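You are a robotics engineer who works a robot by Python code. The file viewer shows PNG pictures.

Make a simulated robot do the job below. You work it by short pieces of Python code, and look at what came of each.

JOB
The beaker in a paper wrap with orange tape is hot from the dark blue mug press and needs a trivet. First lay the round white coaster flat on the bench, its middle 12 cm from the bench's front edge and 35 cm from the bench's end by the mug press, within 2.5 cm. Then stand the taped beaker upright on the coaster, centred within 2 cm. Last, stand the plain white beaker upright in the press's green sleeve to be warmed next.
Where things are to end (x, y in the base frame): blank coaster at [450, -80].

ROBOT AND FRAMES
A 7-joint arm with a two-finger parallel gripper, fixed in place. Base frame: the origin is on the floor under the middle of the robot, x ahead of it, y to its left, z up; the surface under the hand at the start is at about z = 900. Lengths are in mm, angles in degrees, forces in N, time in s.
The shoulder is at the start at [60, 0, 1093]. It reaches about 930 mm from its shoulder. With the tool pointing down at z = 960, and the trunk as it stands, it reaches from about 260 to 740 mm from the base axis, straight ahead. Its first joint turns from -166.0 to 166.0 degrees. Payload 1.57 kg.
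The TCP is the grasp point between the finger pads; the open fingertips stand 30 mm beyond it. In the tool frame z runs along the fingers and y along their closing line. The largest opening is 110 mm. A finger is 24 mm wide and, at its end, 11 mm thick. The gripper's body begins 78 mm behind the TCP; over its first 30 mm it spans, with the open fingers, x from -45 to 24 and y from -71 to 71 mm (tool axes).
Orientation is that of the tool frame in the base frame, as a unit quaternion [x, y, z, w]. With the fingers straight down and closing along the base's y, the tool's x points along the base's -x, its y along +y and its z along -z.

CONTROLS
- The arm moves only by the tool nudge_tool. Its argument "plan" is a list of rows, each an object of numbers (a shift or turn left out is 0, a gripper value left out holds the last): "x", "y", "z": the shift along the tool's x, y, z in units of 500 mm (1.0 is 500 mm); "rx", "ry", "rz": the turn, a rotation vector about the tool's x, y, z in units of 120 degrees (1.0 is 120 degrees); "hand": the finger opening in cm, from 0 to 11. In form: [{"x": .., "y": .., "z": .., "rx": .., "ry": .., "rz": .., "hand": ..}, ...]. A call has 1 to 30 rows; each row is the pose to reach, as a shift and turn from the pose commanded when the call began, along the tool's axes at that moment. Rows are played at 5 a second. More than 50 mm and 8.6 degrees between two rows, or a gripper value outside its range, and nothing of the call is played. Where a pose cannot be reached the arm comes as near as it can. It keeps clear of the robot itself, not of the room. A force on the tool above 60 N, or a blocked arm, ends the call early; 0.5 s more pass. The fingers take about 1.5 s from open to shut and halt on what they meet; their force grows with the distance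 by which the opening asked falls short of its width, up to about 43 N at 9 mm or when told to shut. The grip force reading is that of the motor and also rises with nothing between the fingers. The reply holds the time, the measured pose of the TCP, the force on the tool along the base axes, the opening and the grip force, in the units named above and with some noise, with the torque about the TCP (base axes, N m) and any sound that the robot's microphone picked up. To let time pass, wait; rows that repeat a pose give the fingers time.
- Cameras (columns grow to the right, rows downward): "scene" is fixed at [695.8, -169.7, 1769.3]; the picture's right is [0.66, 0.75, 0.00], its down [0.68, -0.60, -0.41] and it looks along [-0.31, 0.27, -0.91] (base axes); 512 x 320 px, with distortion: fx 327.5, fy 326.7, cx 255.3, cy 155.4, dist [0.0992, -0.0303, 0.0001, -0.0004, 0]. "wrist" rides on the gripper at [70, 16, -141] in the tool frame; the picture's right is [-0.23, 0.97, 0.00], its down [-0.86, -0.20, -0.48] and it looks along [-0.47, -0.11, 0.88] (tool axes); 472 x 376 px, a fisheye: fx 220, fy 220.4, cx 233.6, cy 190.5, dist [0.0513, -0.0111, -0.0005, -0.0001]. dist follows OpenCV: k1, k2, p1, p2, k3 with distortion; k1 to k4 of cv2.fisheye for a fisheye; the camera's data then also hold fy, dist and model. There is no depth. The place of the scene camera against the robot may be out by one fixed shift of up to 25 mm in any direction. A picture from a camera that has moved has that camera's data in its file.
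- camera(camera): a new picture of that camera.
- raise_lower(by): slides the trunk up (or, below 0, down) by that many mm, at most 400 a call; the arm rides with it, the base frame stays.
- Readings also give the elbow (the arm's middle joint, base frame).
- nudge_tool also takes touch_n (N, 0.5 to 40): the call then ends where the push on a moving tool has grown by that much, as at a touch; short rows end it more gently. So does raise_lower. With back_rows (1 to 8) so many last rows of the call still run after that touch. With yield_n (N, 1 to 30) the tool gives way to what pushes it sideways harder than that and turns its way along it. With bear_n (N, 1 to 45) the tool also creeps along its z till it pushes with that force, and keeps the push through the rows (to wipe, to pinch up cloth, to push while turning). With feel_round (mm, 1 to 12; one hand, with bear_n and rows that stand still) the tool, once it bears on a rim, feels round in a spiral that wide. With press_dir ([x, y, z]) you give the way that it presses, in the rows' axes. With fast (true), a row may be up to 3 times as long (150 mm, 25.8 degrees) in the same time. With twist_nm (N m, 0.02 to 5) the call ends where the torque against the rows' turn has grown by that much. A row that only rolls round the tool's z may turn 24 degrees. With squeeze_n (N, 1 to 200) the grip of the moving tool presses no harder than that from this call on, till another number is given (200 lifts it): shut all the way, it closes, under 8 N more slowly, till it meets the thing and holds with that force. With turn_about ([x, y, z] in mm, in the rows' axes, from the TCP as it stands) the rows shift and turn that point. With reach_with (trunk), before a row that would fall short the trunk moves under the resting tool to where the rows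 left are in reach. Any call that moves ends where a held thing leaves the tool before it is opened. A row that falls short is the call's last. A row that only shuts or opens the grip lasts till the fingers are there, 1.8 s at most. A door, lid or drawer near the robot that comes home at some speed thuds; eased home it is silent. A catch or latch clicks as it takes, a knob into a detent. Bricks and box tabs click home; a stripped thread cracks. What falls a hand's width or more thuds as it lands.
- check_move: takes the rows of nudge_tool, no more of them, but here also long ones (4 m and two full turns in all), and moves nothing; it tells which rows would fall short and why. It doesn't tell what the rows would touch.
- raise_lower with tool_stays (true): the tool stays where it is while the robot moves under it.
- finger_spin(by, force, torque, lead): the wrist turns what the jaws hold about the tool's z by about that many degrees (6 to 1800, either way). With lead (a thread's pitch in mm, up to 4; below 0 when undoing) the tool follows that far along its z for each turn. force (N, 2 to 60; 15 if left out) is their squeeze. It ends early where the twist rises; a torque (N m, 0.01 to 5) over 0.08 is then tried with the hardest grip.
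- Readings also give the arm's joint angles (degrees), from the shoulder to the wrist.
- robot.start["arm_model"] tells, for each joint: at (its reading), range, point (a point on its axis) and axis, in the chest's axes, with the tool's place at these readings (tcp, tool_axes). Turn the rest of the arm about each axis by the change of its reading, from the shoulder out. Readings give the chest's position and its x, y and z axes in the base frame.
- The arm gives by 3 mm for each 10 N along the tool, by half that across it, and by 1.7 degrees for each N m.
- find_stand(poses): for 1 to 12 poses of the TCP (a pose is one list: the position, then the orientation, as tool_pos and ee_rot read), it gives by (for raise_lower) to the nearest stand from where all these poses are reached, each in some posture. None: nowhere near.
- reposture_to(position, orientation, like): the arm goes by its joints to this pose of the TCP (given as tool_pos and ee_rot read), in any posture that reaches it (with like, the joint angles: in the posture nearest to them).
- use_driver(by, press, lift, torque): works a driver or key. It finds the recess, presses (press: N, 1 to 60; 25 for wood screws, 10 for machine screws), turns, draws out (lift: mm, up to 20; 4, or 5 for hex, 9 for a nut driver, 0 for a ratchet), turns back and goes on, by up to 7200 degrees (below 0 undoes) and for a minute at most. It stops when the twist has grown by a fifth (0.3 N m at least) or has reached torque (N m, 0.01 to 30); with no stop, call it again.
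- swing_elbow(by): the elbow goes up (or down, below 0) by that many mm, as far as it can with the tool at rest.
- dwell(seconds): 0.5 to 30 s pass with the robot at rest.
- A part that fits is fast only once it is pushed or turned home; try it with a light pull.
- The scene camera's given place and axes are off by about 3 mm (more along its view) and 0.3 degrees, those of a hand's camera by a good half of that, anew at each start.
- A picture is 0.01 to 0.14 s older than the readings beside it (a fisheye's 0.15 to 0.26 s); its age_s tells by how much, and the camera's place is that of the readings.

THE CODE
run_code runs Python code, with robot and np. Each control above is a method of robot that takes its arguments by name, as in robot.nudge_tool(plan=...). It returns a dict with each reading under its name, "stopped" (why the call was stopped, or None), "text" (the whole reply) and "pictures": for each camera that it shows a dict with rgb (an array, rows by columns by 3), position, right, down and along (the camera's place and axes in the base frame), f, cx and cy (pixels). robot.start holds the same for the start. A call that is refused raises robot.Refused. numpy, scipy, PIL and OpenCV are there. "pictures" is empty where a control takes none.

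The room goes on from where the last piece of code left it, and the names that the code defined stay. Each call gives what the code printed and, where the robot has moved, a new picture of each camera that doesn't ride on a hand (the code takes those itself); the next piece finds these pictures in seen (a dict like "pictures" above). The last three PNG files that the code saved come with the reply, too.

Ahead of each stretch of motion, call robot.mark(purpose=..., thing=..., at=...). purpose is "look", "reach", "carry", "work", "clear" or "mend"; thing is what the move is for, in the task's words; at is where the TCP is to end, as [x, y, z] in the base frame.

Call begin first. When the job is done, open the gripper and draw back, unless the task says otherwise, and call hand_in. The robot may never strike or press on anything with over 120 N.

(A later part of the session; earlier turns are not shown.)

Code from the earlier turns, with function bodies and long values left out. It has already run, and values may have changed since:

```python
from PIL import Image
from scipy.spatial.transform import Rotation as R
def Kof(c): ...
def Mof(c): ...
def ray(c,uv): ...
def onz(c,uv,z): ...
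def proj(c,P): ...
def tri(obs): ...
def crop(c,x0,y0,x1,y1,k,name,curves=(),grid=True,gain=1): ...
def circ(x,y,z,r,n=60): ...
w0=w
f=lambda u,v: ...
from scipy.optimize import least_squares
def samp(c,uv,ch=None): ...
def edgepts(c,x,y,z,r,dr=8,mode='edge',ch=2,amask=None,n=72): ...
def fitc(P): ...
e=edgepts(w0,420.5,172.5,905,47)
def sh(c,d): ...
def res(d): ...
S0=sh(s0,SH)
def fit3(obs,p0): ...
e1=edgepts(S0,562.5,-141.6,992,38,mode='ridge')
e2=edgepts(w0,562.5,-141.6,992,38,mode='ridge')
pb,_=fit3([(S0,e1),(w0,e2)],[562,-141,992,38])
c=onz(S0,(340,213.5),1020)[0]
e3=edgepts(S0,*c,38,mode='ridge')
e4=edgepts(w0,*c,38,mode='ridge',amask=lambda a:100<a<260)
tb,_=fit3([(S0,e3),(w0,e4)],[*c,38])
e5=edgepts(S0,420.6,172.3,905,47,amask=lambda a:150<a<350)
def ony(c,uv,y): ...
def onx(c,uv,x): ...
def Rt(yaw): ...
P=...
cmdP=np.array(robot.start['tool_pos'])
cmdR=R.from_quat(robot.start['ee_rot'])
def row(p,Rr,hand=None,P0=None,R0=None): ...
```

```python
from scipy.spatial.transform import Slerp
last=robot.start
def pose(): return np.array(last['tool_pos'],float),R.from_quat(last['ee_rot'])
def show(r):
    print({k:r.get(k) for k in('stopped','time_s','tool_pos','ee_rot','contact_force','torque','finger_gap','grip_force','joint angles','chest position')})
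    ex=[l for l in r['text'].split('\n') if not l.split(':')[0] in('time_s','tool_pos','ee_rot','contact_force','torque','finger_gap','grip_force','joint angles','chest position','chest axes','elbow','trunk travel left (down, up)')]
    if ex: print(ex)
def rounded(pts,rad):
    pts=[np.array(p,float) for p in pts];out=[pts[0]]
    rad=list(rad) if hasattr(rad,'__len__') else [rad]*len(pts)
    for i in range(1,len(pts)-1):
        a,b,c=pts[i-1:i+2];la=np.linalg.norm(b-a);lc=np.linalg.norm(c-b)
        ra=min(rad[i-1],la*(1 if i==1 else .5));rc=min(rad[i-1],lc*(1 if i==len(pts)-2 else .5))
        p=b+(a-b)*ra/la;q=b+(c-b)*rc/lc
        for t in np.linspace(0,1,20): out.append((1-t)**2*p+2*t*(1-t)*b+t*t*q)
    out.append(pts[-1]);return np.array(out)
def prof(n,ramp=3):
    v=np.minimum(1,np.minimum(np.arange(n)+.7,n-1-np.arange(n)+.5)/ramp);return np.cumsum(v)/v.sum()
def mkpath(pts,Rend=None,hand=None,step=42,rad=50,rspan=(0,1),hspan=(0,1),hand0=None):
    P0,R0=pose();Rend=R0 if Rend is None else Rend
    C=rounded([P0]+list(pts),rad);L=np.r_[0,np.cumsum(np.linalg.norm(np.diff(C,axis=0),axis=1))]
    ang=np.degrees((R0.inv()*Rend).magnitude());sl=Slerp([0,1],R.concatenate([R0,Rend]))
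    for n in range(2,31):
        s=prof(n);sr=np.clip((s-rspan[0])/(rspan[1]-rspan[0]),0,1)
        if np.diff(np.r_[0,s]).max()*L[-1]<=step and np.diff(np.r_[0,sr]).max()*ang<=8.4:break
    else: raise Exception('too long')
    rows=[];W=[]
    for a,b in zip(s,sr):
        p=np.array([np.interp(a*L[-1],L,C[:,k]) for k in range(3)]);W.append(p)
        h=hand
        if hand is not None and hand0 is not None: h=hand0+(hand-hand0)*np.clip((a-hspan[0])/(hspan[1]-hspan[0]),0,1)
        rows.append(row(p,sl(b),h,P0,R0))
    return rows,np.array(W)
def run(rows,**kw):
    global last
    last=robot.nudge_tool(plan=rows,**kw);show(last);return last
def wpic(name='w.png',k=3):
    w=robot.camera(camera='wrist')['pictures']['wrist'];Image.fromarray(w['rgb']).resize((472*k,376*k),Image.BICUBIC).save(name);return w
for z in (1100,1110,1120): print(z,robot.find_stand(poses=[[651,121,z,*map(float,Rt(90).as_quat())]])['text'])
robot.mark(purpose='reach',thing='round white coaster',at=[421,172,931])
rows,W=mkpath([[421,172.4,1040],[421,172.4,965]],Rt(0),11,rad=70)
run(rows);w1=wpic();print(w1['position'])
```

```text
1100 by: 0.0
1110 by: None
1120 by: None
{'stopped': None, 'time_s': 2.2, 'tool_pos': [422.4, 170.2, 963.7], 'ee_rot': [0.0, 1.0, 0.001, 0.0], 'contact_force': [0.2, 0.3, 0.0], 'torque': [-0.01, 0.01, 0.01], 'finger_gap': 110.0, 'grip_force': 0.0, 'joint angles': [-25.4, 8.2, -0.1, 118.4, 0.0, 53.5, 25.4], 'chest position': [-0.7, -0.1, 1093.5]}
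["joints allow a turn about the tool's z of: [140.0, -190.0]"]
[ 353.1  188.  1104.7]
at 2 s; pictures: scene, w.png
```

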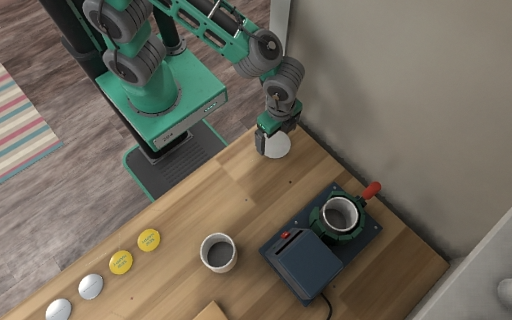

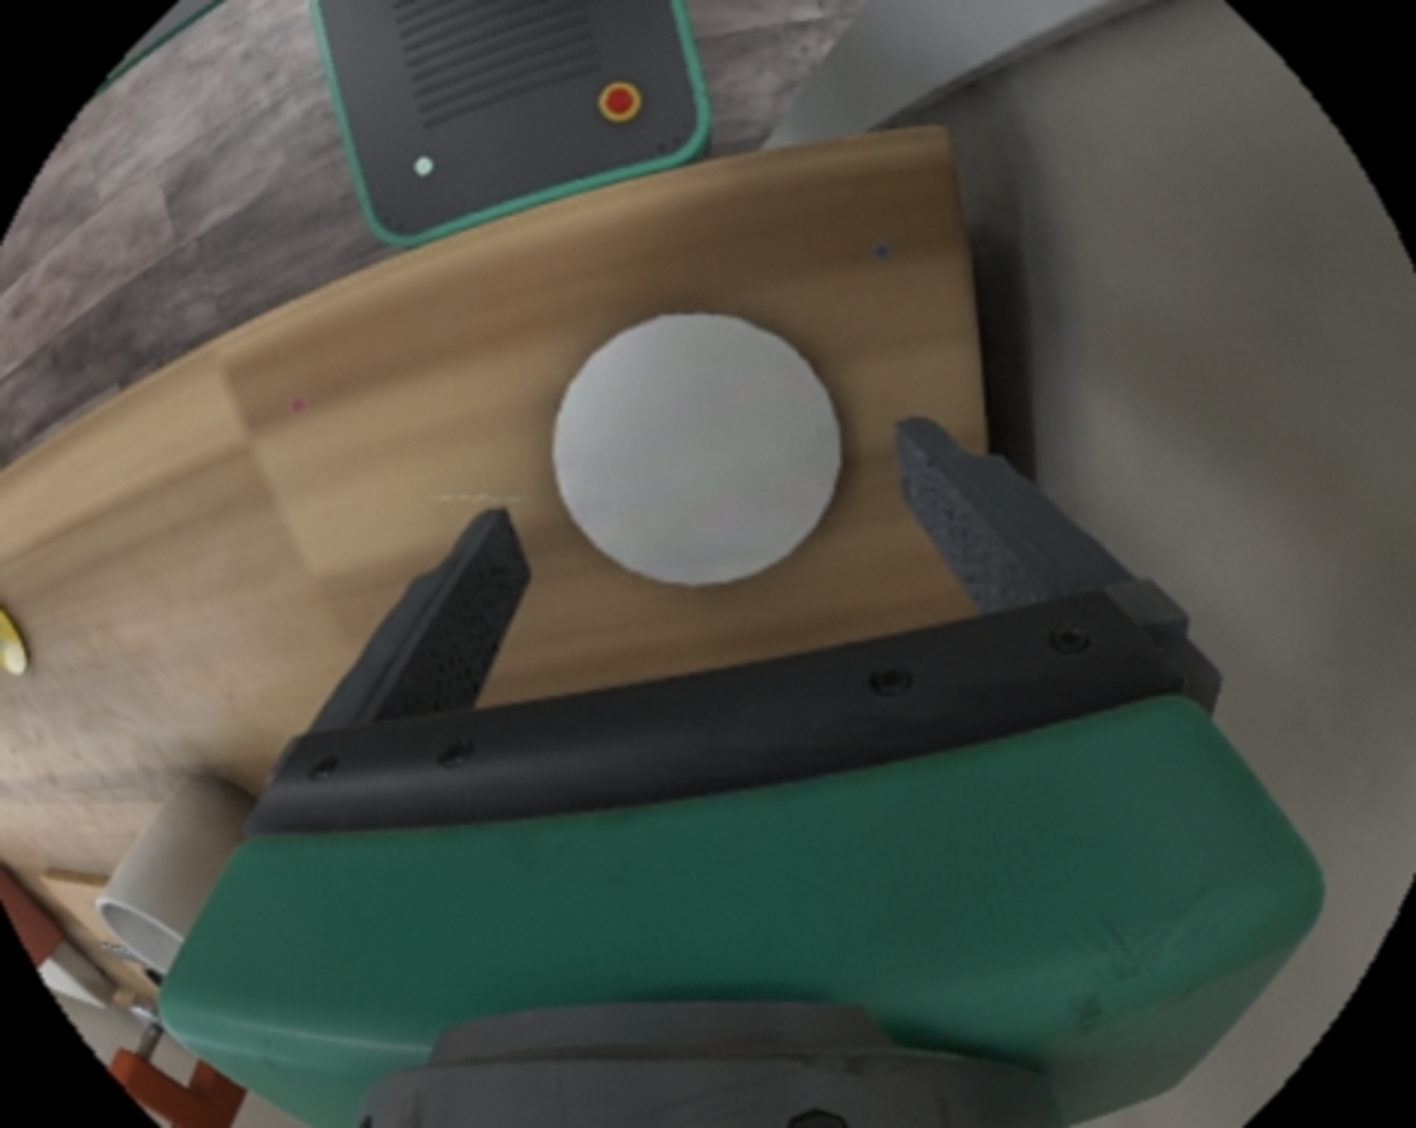

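```python
r=robot.camera(camera='wrist');print(r['text']);w1=r['pictures']['wrist']
eb=edgepts(w1,421,172.4,905,46.5)
for z in (900,903,906,909): print(z,fitc(onz(w1,eb,z)),fitc(onz(w0,e,z)))
print(fit3([(w1,eb),(w0,e)],[420,172,905,47]))
print(tri([(w0,f(486,152)),(w1,f(297,405))]),tri([(w0,(268.3,24.3)),(w1,f(881,252))]),tri([(w0,(280,3.7)),(w1,f(946,127))]))
print(onz(w1,[f(946,127),f(986,440),f(415,245),f(0,470)],900))
p,Rr=pose()
def tips(p,Rr,g):
    o=[]
    for sgn in(-1,1):
        for x in np.linspace(-12,12,7): o.append([x,sgn*g/2,30])
        for z in np.linspace(-30,30,13): o.append([12,sgn*g/2,z]);o.append([-12,sgn*g/2,z])
    return p+Rr.apply(o)
crop(w1,120,90,350,250,6,'a.png',curves=[tips(p,Rr,110),circ(421,172.4,905,46.5)])
```

```text
taken
900 (array([420.7, 170.3,  47.1]), np.float64(0.13662934456116815)) (array([420.2, 172.5,  47.3]), np.float64(0.16090373641004518))
903 (array([419.7, 170.6,  46.4]), np.float64(0.13464456156988192)) (array([420.5, 172.4,  46.9]), np.float64(0.15978543320630934))
906 (array([418.7, 170.8,  45.7]), np.float64(0.13265863010684598)) (array([420.7, 172.3,  46.6]), np.float64(0.1586672252345771))
909 (array([417.7, 171.1,  45. ]), np.float64(0.130671561623668)) (array([421. , 172.2,  46.3]), np.float64(0.15754911219122647))
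(array([420.2, 171.4, 902.1,  46.8]), np.float64(0.6306039708084867))
(array([365.6,  39.7, 899.6]), [0.4547567778080144, 0.45475677780796525]) (array([367.5, 241.6, 897.6]), [1.1671869483495128, 1.1671869483494892]) (array([330.1, 272.3, 892.8]), [2.812669026944384, 2.8126690269444925])
[[ 332.3  266.9  900. ]
 [ 434.2  267.8  900. ]
 [ 330.   102.3  900. ]
 [ 329.8 -157.1  900. ]]
at 2 s; pictures: a.png
```

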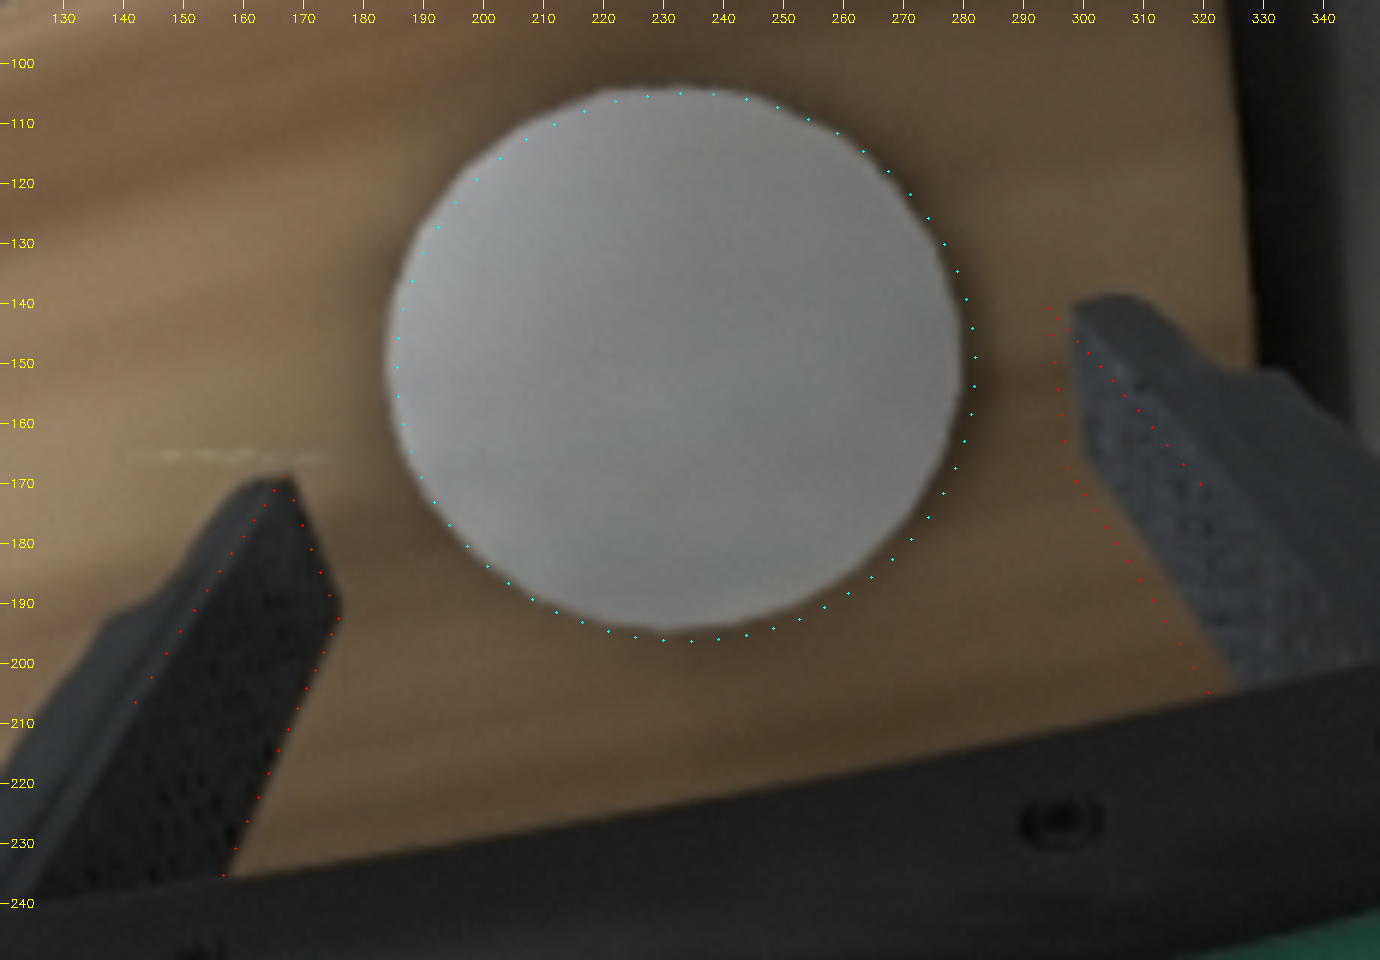

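```python
def line(pts,Rr=None,hand=None):
    P0,R0=pose();Rr=R0 if Rr is None else Rr
    return [row(p,Rr,hand,P0,R0) for p in pts]
pts=[[421.3,170.1,954],[420.3,170,944],[420.3,170,937],[420.3,170,934],[420.3,170,932.5],[420.3,170,931.5],[420.3,170,930.5],[420.3,170,929.5],[420.3,170,928.5],[420.3,170,927.5],[420.3,170,926.5],[420.3,170,925.5]]
run(line(pts,Rt(0)),touch_n=3);w2=wpic()
```

```text
{'stopped': "stopped in row 9: the force on the tool changed by as much as was asked; the commanded pose now lies on the row's line, as far along as the tool got", 'time_s': 5.1, 'tool_pos': [420.5, 172.1, 930.0], 'ee_rot': [-0.001, 1.0, 0.001, 0.0], 'contact_force': [-0.1, -0.1, 0.0], 'torque': [-0.02, 0.01, 0.01], 'finger_gap': 110.0, 'grip_force': 0.0, 'joint angles': [-25.5, 10.2, 2.2, 119.3, 0.0, 48.3, 25.5], 'chest position': [-0.7, 0.0, 1093.5]}
["joints allow a turn about the tool's z of: [140.0, -190.0]", "stopped in row 9: the force on the tool changed by as much as was asked; the commanded pose now lies on the row's line, as far along as the tool got"]
at 5 s; pictures: scene, w.png
```

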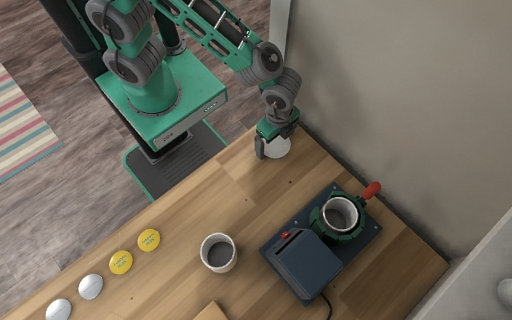

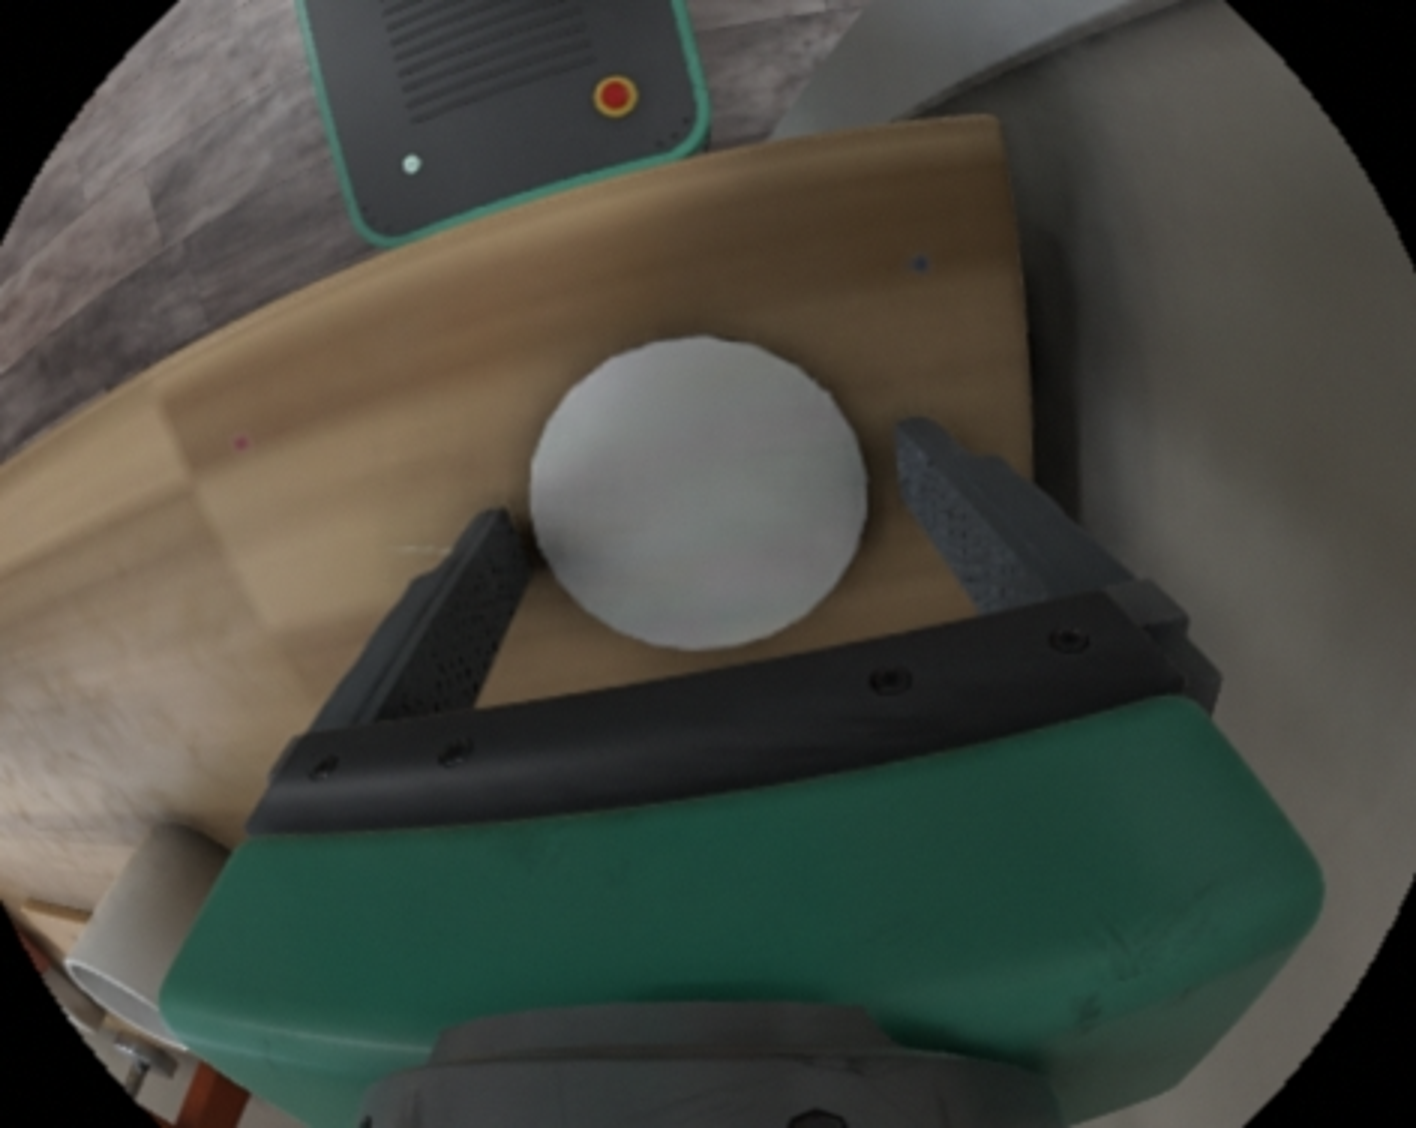

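```python
run([dict(hand=8.0)],squeeze_n=20);w3=wpic(k=2)
```

```text
{'stopped': None, 'time_s': 6.7, 'tool_pos': [420.1, 172.0, 930.0], 'ee_rot': [-0.001, 1.0, 0.001, 0.0], 'contact_force': [0.5, 0.0, 0.6], 'torque': [0.01, 0.01, -0.02], 'finger_gap': 92.9, 'grip_force': 20.5, 'joint angles': [-25.5, 10.1, 2.3, 119.4, 0.0, 48.2, 25.5], 'chest position': [-0.7, 0.0, 1093.5]}
['mean force: [0.08, 0.07, 0.33]', "joints allow a turn about the tool's z of: [140.0, -190.0]"]
at 7 s; pictures: scene, w.png
```

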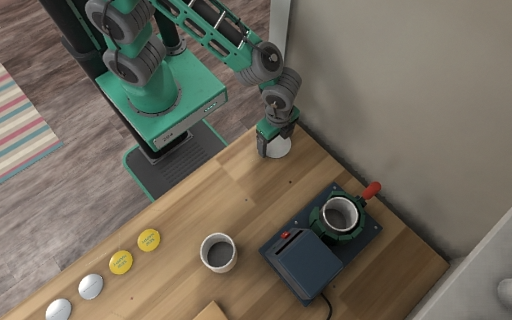

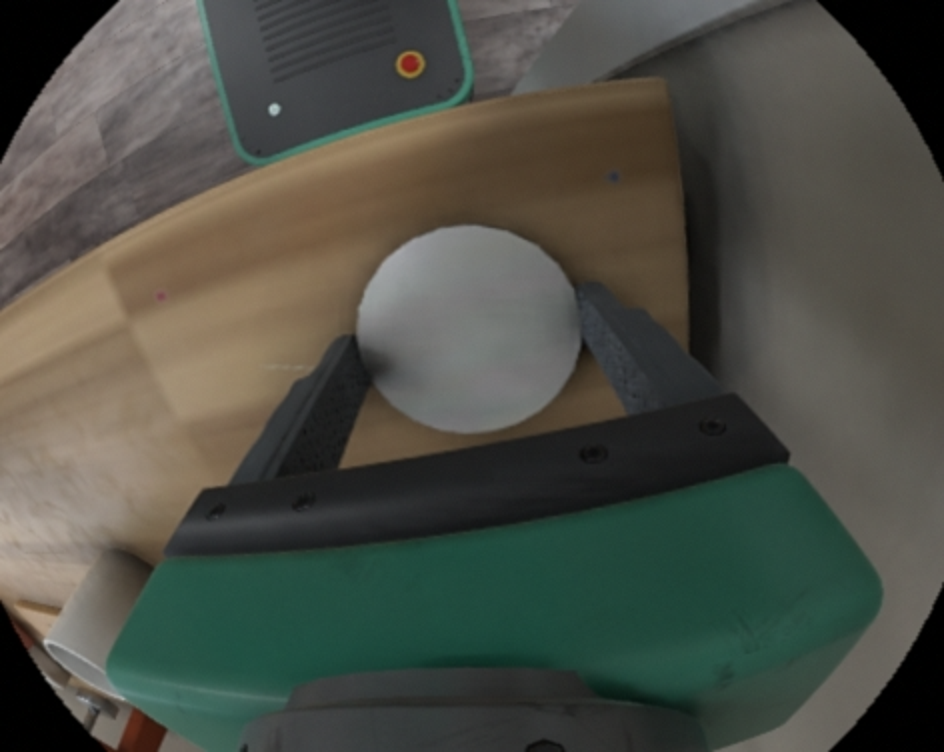

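```python
robot.mark(purpose='carry',thing='round white coaster',at=[450,-80,930])
rows,W=mkpath([[420.1,172,972],[450,-80,972],[450,-80,937]],Rt(0),None,step=36,rad=32)
run(rows);w4=wpic(k=2)
```

```text
{'stopped': None, 'time_s': 9.5, 'tool_pos': [449.3, -81.2, 939.0], 'ee_rot': [-0.001, 1.0, -0.002, 0.001], 'contact_force': [-0.6, -0.2, -0.3], 'torque': [-0.04, 0.01, 0.03], 'finger_gap': 92.8, 'grip_force': 20.4, 'joint angles': [11.4, 8.1, 4.0, 118.2, 0.5, 49.6, -11.9], 'chest position': [-0.6, 0.0, 1093.5]}
["joints allow a turn about the tool's z of: [180.0, -160.0]"]
at 10 s; pictures: scene, w.png
```

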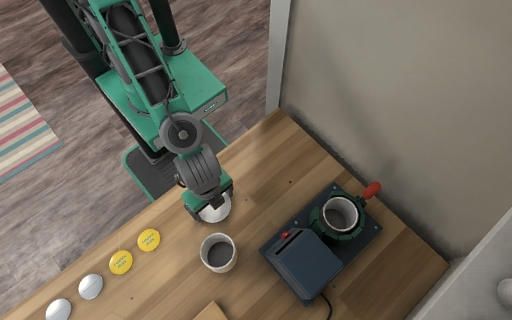

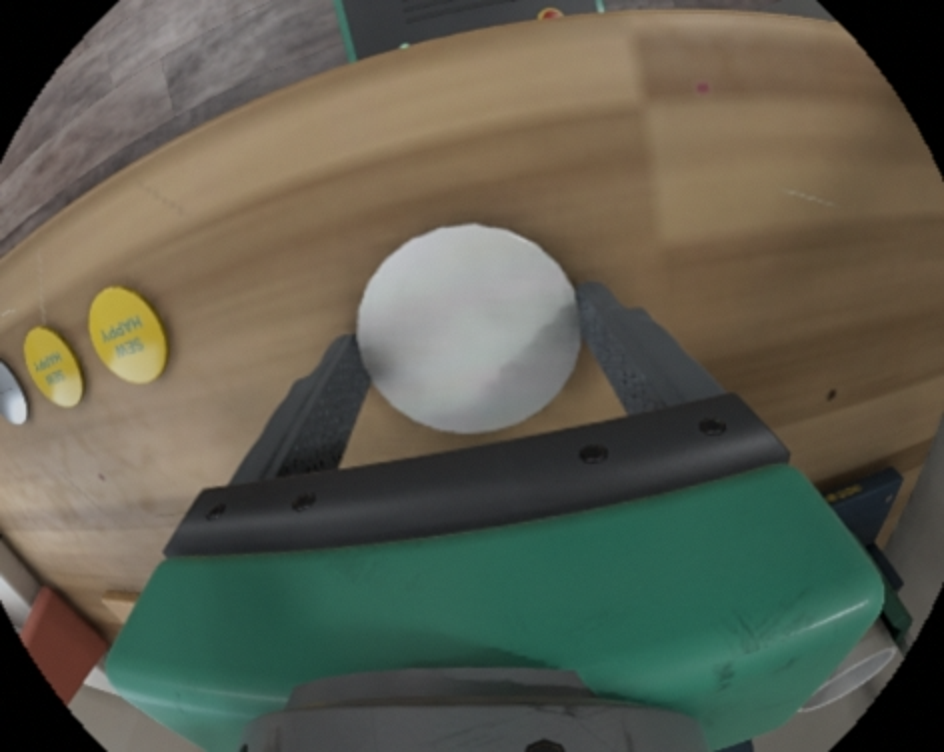

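```python
p,Rr=pose()
run(line([[449.6,-81,z] for z in(935,932.5,931.2,930.2,929.2,928.2,927.2)],Rt(0)),touch_n=3)
if last['tool_pos'][2]<931.5:
    robot.mark(purpose='clear',thing='round white coaster',at=[450,-80,930])
    run([dict(hand=10.8)])
w5=wpic(k=2)
```

```text
{'stopped': "stopped in row 7: the force on the tool changed by as much as was asked; the commanded pose now lies on the row's line, as far along as the tool got", 'time_s': 11.4, 'tool_pos': [448.3, -79.0, 931.0], 'ee_rot': [-0.001, 1.0, -0.001, 0.001], 'contact_force': [-0.8, -1.1, 1.1], 'torque': [0.07, 0.02, -0.02], 'finger_gap': 92.8, 'grip_force': 20.6, 'joint angles': [11.4, 8.6, 4.7, 118.3, 0.3, 48.2, -11.7], 'chest position': [-0.7, -0.1, 1093.5]}
["joints allow a turn about the tool's z of: [180.0, -160.0]", "stopped in row 7: the force on the tool changed by as much as was asked; the commanded pose now lies on the row's line, as far along as the tool got"]
{'stopped': None, 'time_s': 12.2, 'tool_pos': [448.2, -78.9, 931.0], 'ee_rot': [-0.001, 1.0, -0.001, 0.001], 'contact_force': [0.0, 0.2, 0.0], 'torque': [-0.01, 0.01, 0.04], 'finger_gap': 107.7, 'grip_force': 0.1, 'joint angles': [11.4, 8.7, 4.7, 118.3, 0.2, 48.2, -11.7], 'chest position': [-0.7, -0.1, 1093.5]}
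['mean force: [-0.06, -0.19, 0.43]', "joints allow a turn about the tool's z of: [180.0, -160.0]"]
at 12 s; pictures: scene, w.png
```

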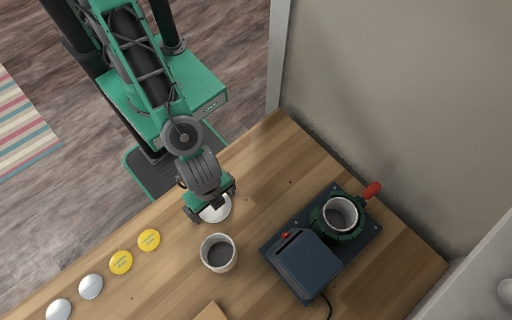

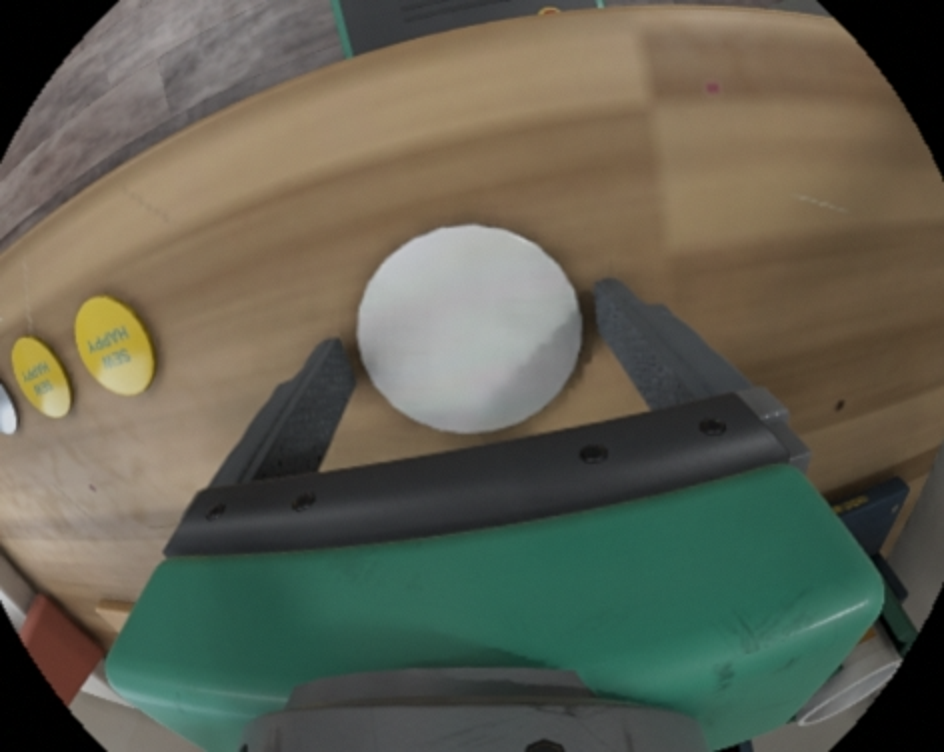

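```python
print('coaster',fitc(onz(w5,edgepts(w5,448,-79,904,46.5),904)))
rows,W=mkpath([[448.2,-79,1040],[600,100,1090],[650,120,1072]],Rt(90),3.8,step=42,rad=[70,40],rspan=(.1,.97),hspan=(.15,.8),hand0=10.8)
print(W);print(robot.check_move(plan=rows)['text'])
robot.mark(purpose='reach',thing='taped beaker',at=[650,120,1005])
run(rows);w6=wpic()
```

```text
coaster (array([450.5, -78.7,  46.5]), np.float64(0.12146155816507687))
[[ 448.2  -78.9  937.8]
 [ 448.2  -78.9  954.2]
 [ 448.5  -78.6  980.2]
 [ 452.5  -73.9 1008.3]
 [ 462.9  -61.7 1032.2]
 [ 478.5  -43.3 1047.9]
 [ 496.5  -22.1 1055.9]
 [ 514.8   -0.5 1061.9]
 [ 533.1   21.1 1068. ]
 [ 551.4   42.7 1074. ]
 [ 569.7   64.3 1080. ]
 [ 589.1   85.2 1084.6]
 [ 612.1  102.5 1083.5]
 [ 633.   113.2 1078.1]
 [ 645.8  118.3 1073.5]
 [ 650.   120.  1072. ]]
every row is in reach
{'stopped': None, 'time_s': 16.0, 'tool_pos': [652.4, 116.3, 1070.1], 'ee_rot': [-0.706, 0.708, 0.002, -0.001], 'contact_force': [-0.7, -0.8, 0.3], 'torque': [0.09, -0.05, -0.02], 'finger_gap': 50.2, 'grip_force': 0.0, 'joint angles': [-10.9, 44.9, -8.1, 58.0, -1.7, 85.5, -77.2], 'chest position': [-0.6, -0.4, 1093.5]}
["joints allow a turn about the tool's z of: [250.0, -90.0]"]
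at 16 s; pictures: scene, w.png
```

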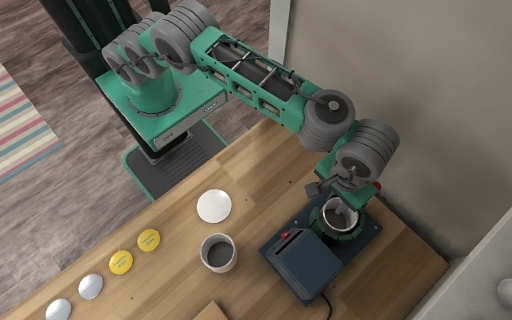

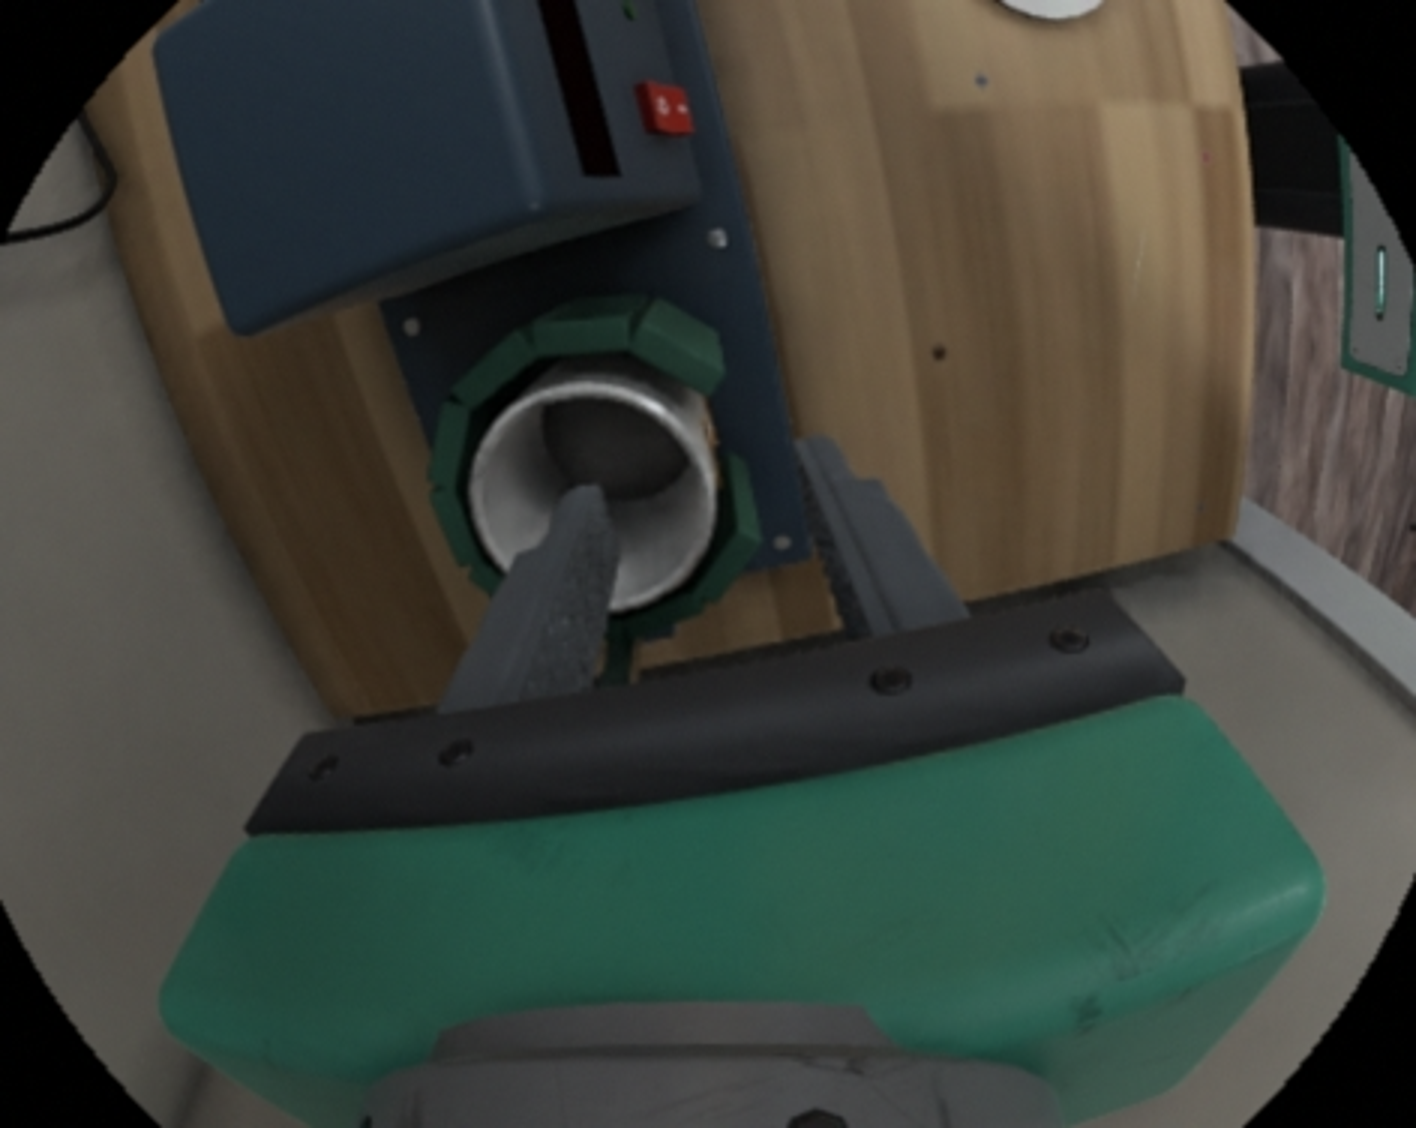

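```python
w6=robot.camera(camera='wrist')['pictures']['wrist'];print(w6['position'])
e6=edgepts(w6,688,120,1017,37.5,mode='ridge',amask=lambda a:not(60<a<130),dr=6)
for z in(1013,1015,1017,1019): print(z,fitc(onz(w6,e6,z)))
print(fit3([(S0,e3),(w0,e4),(w6,e6)],tb))
print('screws',tri([(w0,f(818,488)),(w6,f(782,542))]),tri([(w0,f(609,531)),(w6,f(717,238))]),onz(w6,[f(782,542),f(717,238),f(411,327)],923))
print('dots',onz(w6,[f(939,352),f(981,80)],900))
c6=fitc(onz(w6,e6,1017))[0]
p,Rr=pose()
crop(w6,130,85,290,235,8,'a.png',gain=1.5,curves=[circ(c6[0],c6[1],1017,c6[2]),circ(c6[0],c6[1],1005,47),circ(c6[0],c6[1],1005,57),tips(p,Rr,38)])
```

```text
[ 638.1   47.9 1209.9]
1013 (array([689.7, 118.2,  38.1]), np.float64(0.3649897087626002))
1015 (array([689.1, 117.5,  37.7]), np.float64(0.35999756516285686))
1017 (array([688.6, 116.8,  37.3]), np.float64(0.35543436696685404))
1019 (array([688.1, 116. ,  36.9]), np.float64(0.3518463805766672))
(array([ 688.3,  120.4, 1017.1,   37.6]), np.float64(0.5263186149790826))
screws (array([631.2, 196.4, 918.2]), [0.8280676790155855, 0.8280676790154556]) (array([630.5,  49.8, 917.9]), [0.3519098235508053, 0.3519098235509265]) [[630.8 193.2 923. ]
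 [630.5  49.5 923. ]
 [770.2  49.1 923. ]]
dots [[536.5 121.8 900. ]
 [494.6  -4.  900. ]]
at 16 s; pictures: a.png
```

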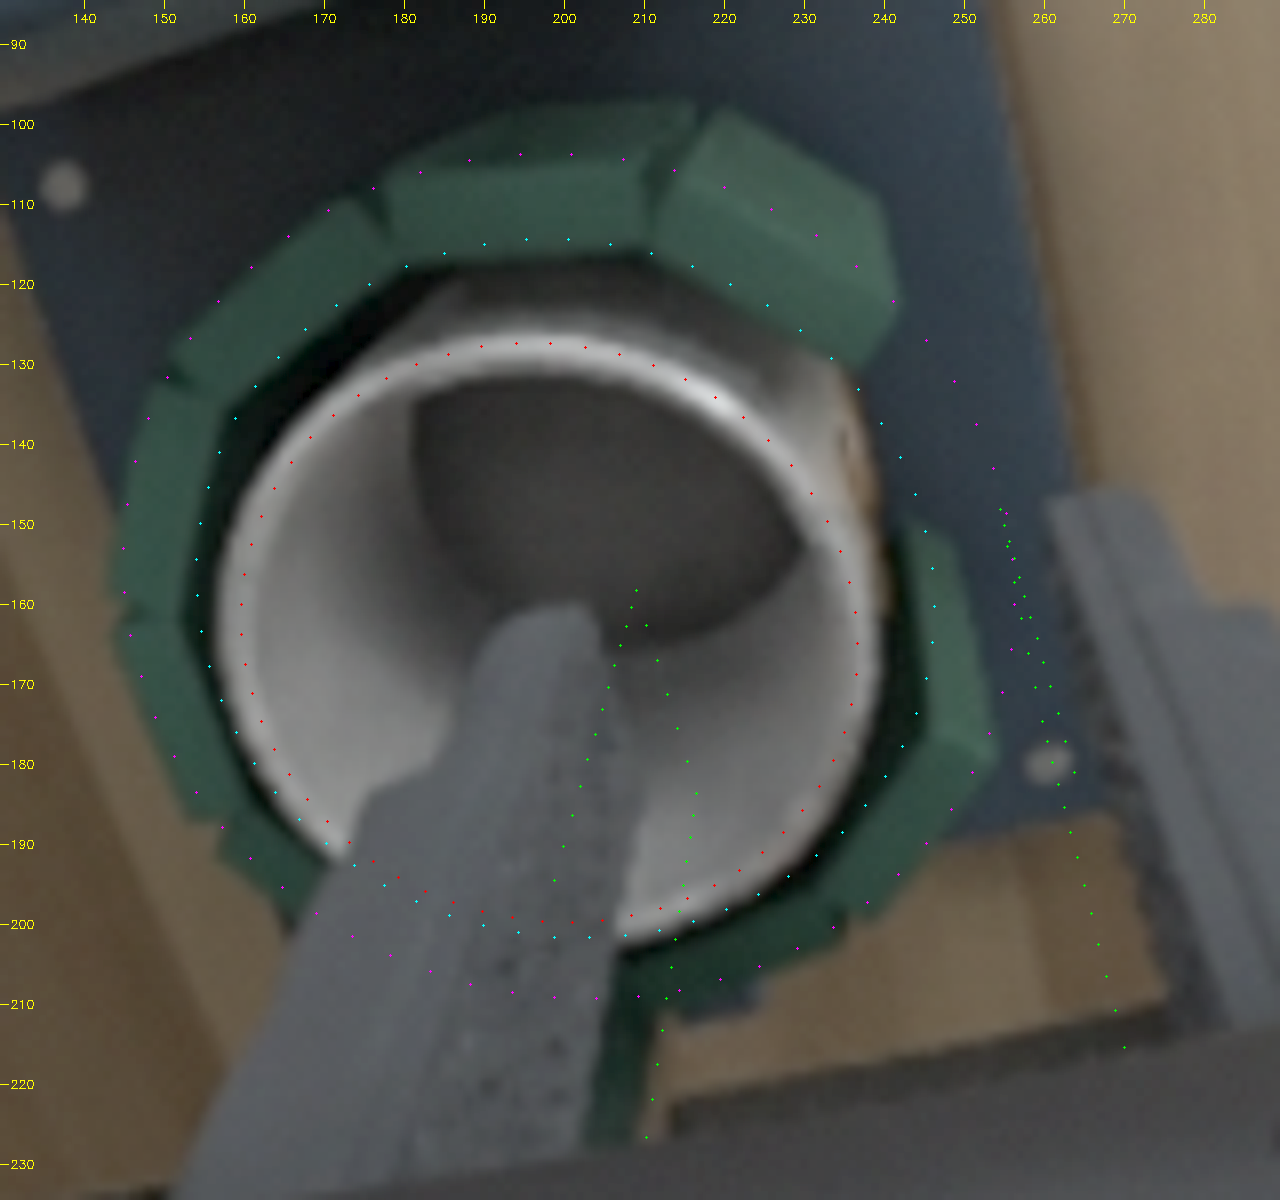

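```python
print(onz(w6,[(236.5,131),(242,122),(245,176),(253.5,180)],1005))
rows,W=mkpath([[652.4,117.5,1005]],Rt(90),3.2,step=25)
run(rows);w7=wpic()
e7=edgepts(w7,689,118,1016,37.5,mode='ridge',amask=lambda a:(a>230 or a<20),dr=6)
for z in(1013,1015,1017,1019): print(z,fitc(onz(w7,e7,z)))
```

```text
[[ 645.4   95.5 1005. ]
 [ 638.5   88.3 1005. ]
 [ 647.4  143.2 1005. ]
 [ 639.8  149.7 1005. ]]
{'stopped': None, 'time_s': 17.8, 'tool_pos': [654.0, 119.3, 1004.3], 'ee_rot': [-0.706, 0.709, -0.001, -0.003], 'contact_force': [-0.7, 0.0, 0.7], 'torque': [0.01, 0.02, -0.02], 'finger_gap': 32.0, 'grip_force': 0.0, 'joint angles': [-11.6, 44.0, -4.0, 64.1, 1.1, 76.1, -79.3], 'chest position': [-0.7, 0.0, 1093.5]}
["joints allow a turn about the tool's z of: [250.0, -90.0]"]
1013 (array([693.2, 120.7,  38.5]), np.float64(0.22723400978276231))
1015 (array([692.3, 119.7,  38. ]), np.float64(0.22514505836429066))
1017 (array([691.5, 118.6,  37.4]), np.float64(0.22302216286716714))
1019 (array([690.7, 117.6,  36.8]), np.float64(0.22086426550733762))
at 18 s; pictures: scene, w.png
```

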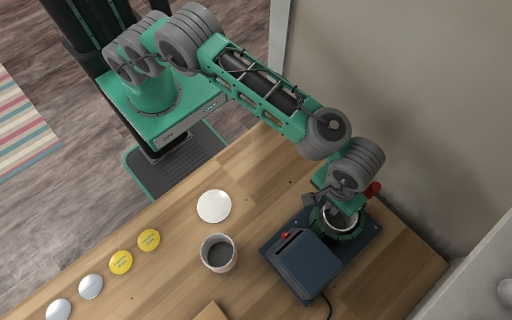

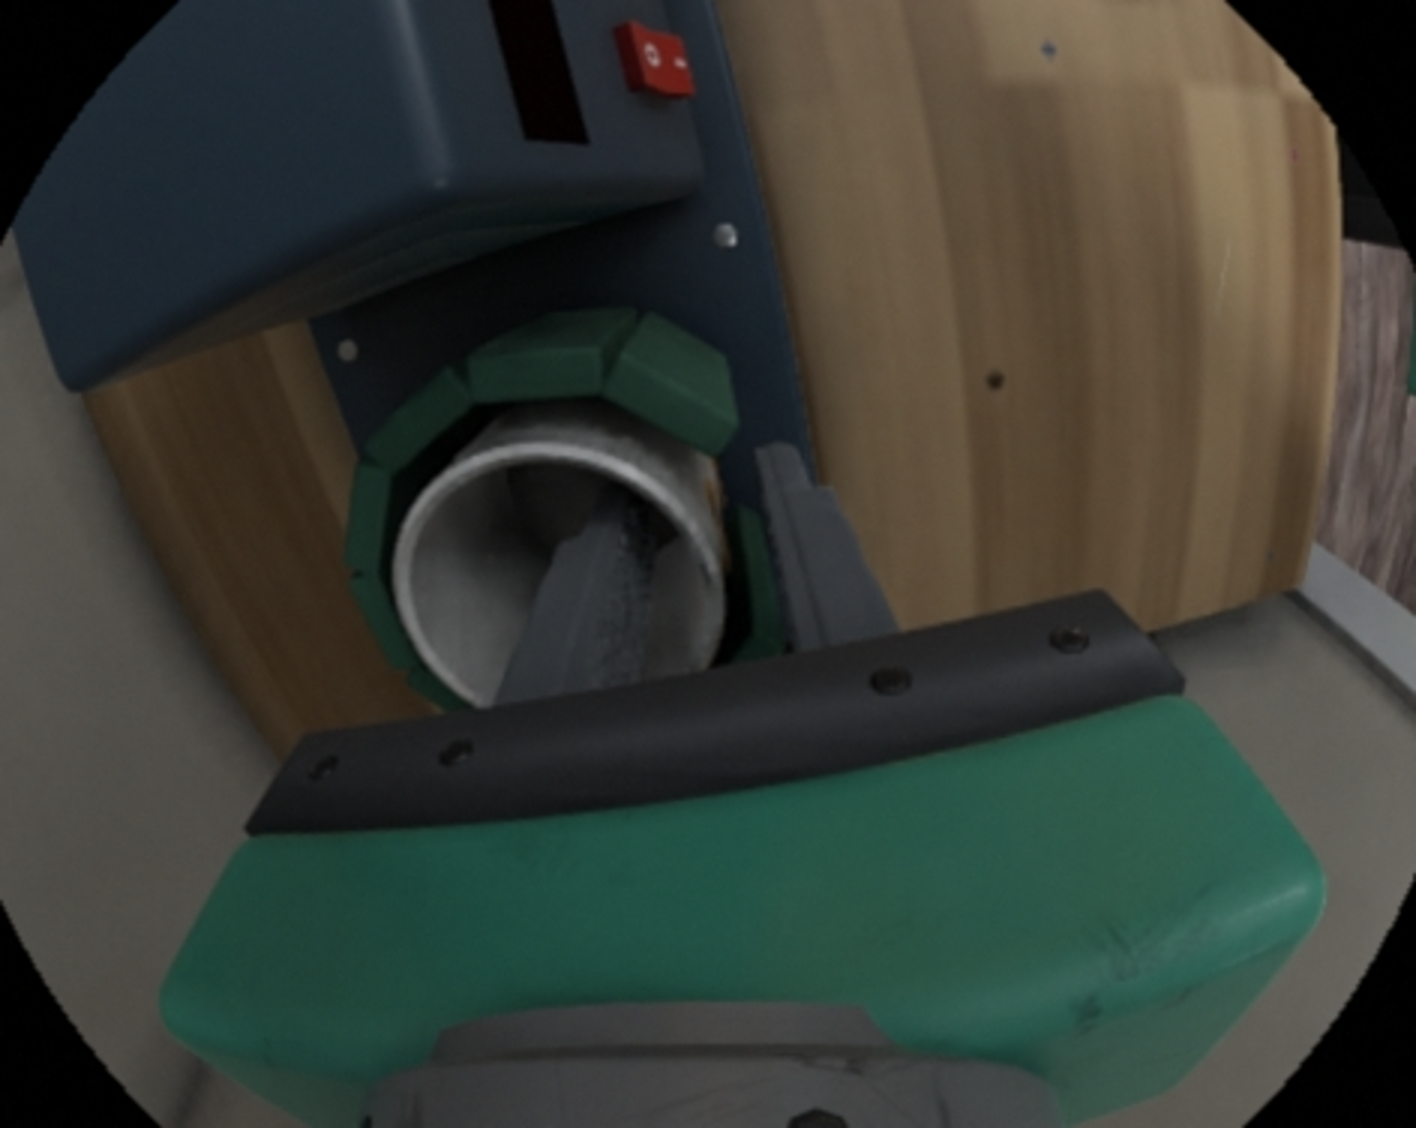

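```python
run([dict(hand=0)],squeeze_n=40);w8=wpic(k=2)
gp,gR=pose()
print(robot.check_move(plan=line([[gp[0],gp[1],z] for z in (1050,1100,1110,1120,1130)]))['text'])
```

```text
{'stopped': None, 'time_s': 19.2, 'tool_pos': [653.5, 118.9, 1003.9], 'ee_rot': [-0.705, 0.709, 0.0, 0.0], 'contact_force': [1.5, -0.1, 0.5], 'torque': [0.07, 0.03, 0.05], 'finger_gap': 6.0, 'grip_force': 42.8, 'joint angles': [-11.4, 43.6, -3.9, 64.5, 0.4, 75.8, -78.8], 'chest position': [-0.6, 0.0, 1093.5]}
['mean force: [-0.2, 0.14, -0.01]', "joints allow a turn about the tool's z of: [250.0, -90.0]"]
every row is in reach
at 19 s; pictures: scene, w.png
```

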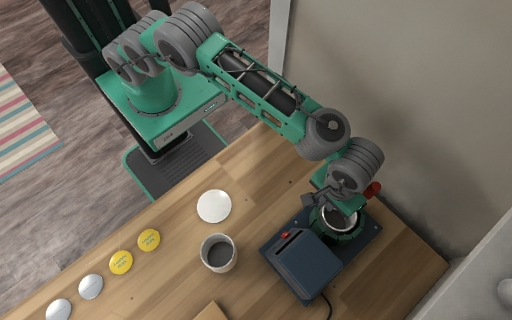

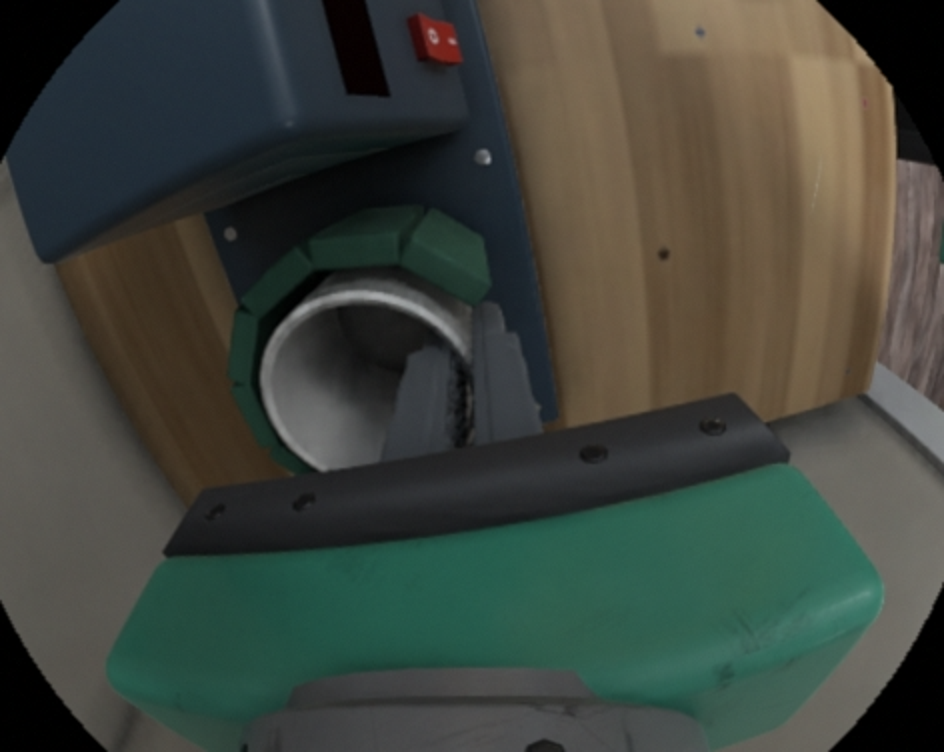

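```python
def inhand(w,zrel=12.5):
    p,Rr=pose();c=p+Rr.apply([0,-37,-zrel])
    ee=edgepts(w,c[0],c[1],c[2],37.5,mode='ridge',amask=lambda a:(a>225 or a<30),dr=7)
    o=[]
    for dz in(-2,0,2):
        q=fitc(onz(w,ee,c[2]+dz))[0];o.append((np.array([q[0]-p[0],q[1]-p[1],c[2]+dz-p[2],q[2]])))
    return np.array(o)
print(inhand(w8))
robot.mark(purpose='carry',thing='taped beaker',at=[412,-79,988])
rows,W=mkpath([[gp[0],gp[1],1108]],None,None,step=17)
run(rows);w9=wpic(k=2);print(inhand(w9))
```

```text
[[37.8 -2.2 10.5 38.1]
 [37.  -3.2 12.5 37.5]
 [36.2 -4.2 14.5 36.9]]
{'stopped': None, 'time_s': 21.4, 'tool_pos': [652.9, 118.3, 1109.9], 'ee_rot': [-0.705, 0.709, 0.0, -0.001], 'contact_force': [-0.5, 0.9, -2.3], 'torque': [0.0, 0.1, -0.01], 'finger_gap': 5.7, 'grip_force': 43.0, 'joint angles': [-11.2, 46.2, -9.6, 51.8, -0.9, 91.8, -77.7], 'chest position': [-0.5, 0.0, 1093.5]}
["joints allow a turn about the tool's z of: [260.0, -100.0]"]
[[35.9 -2.8 10.4 37.3]
 [35.1 -3.8 12.4 36.7]
 [34.3 -4.8 14.4 36.1]]
at 21 s; pictures: scene, w.png
```

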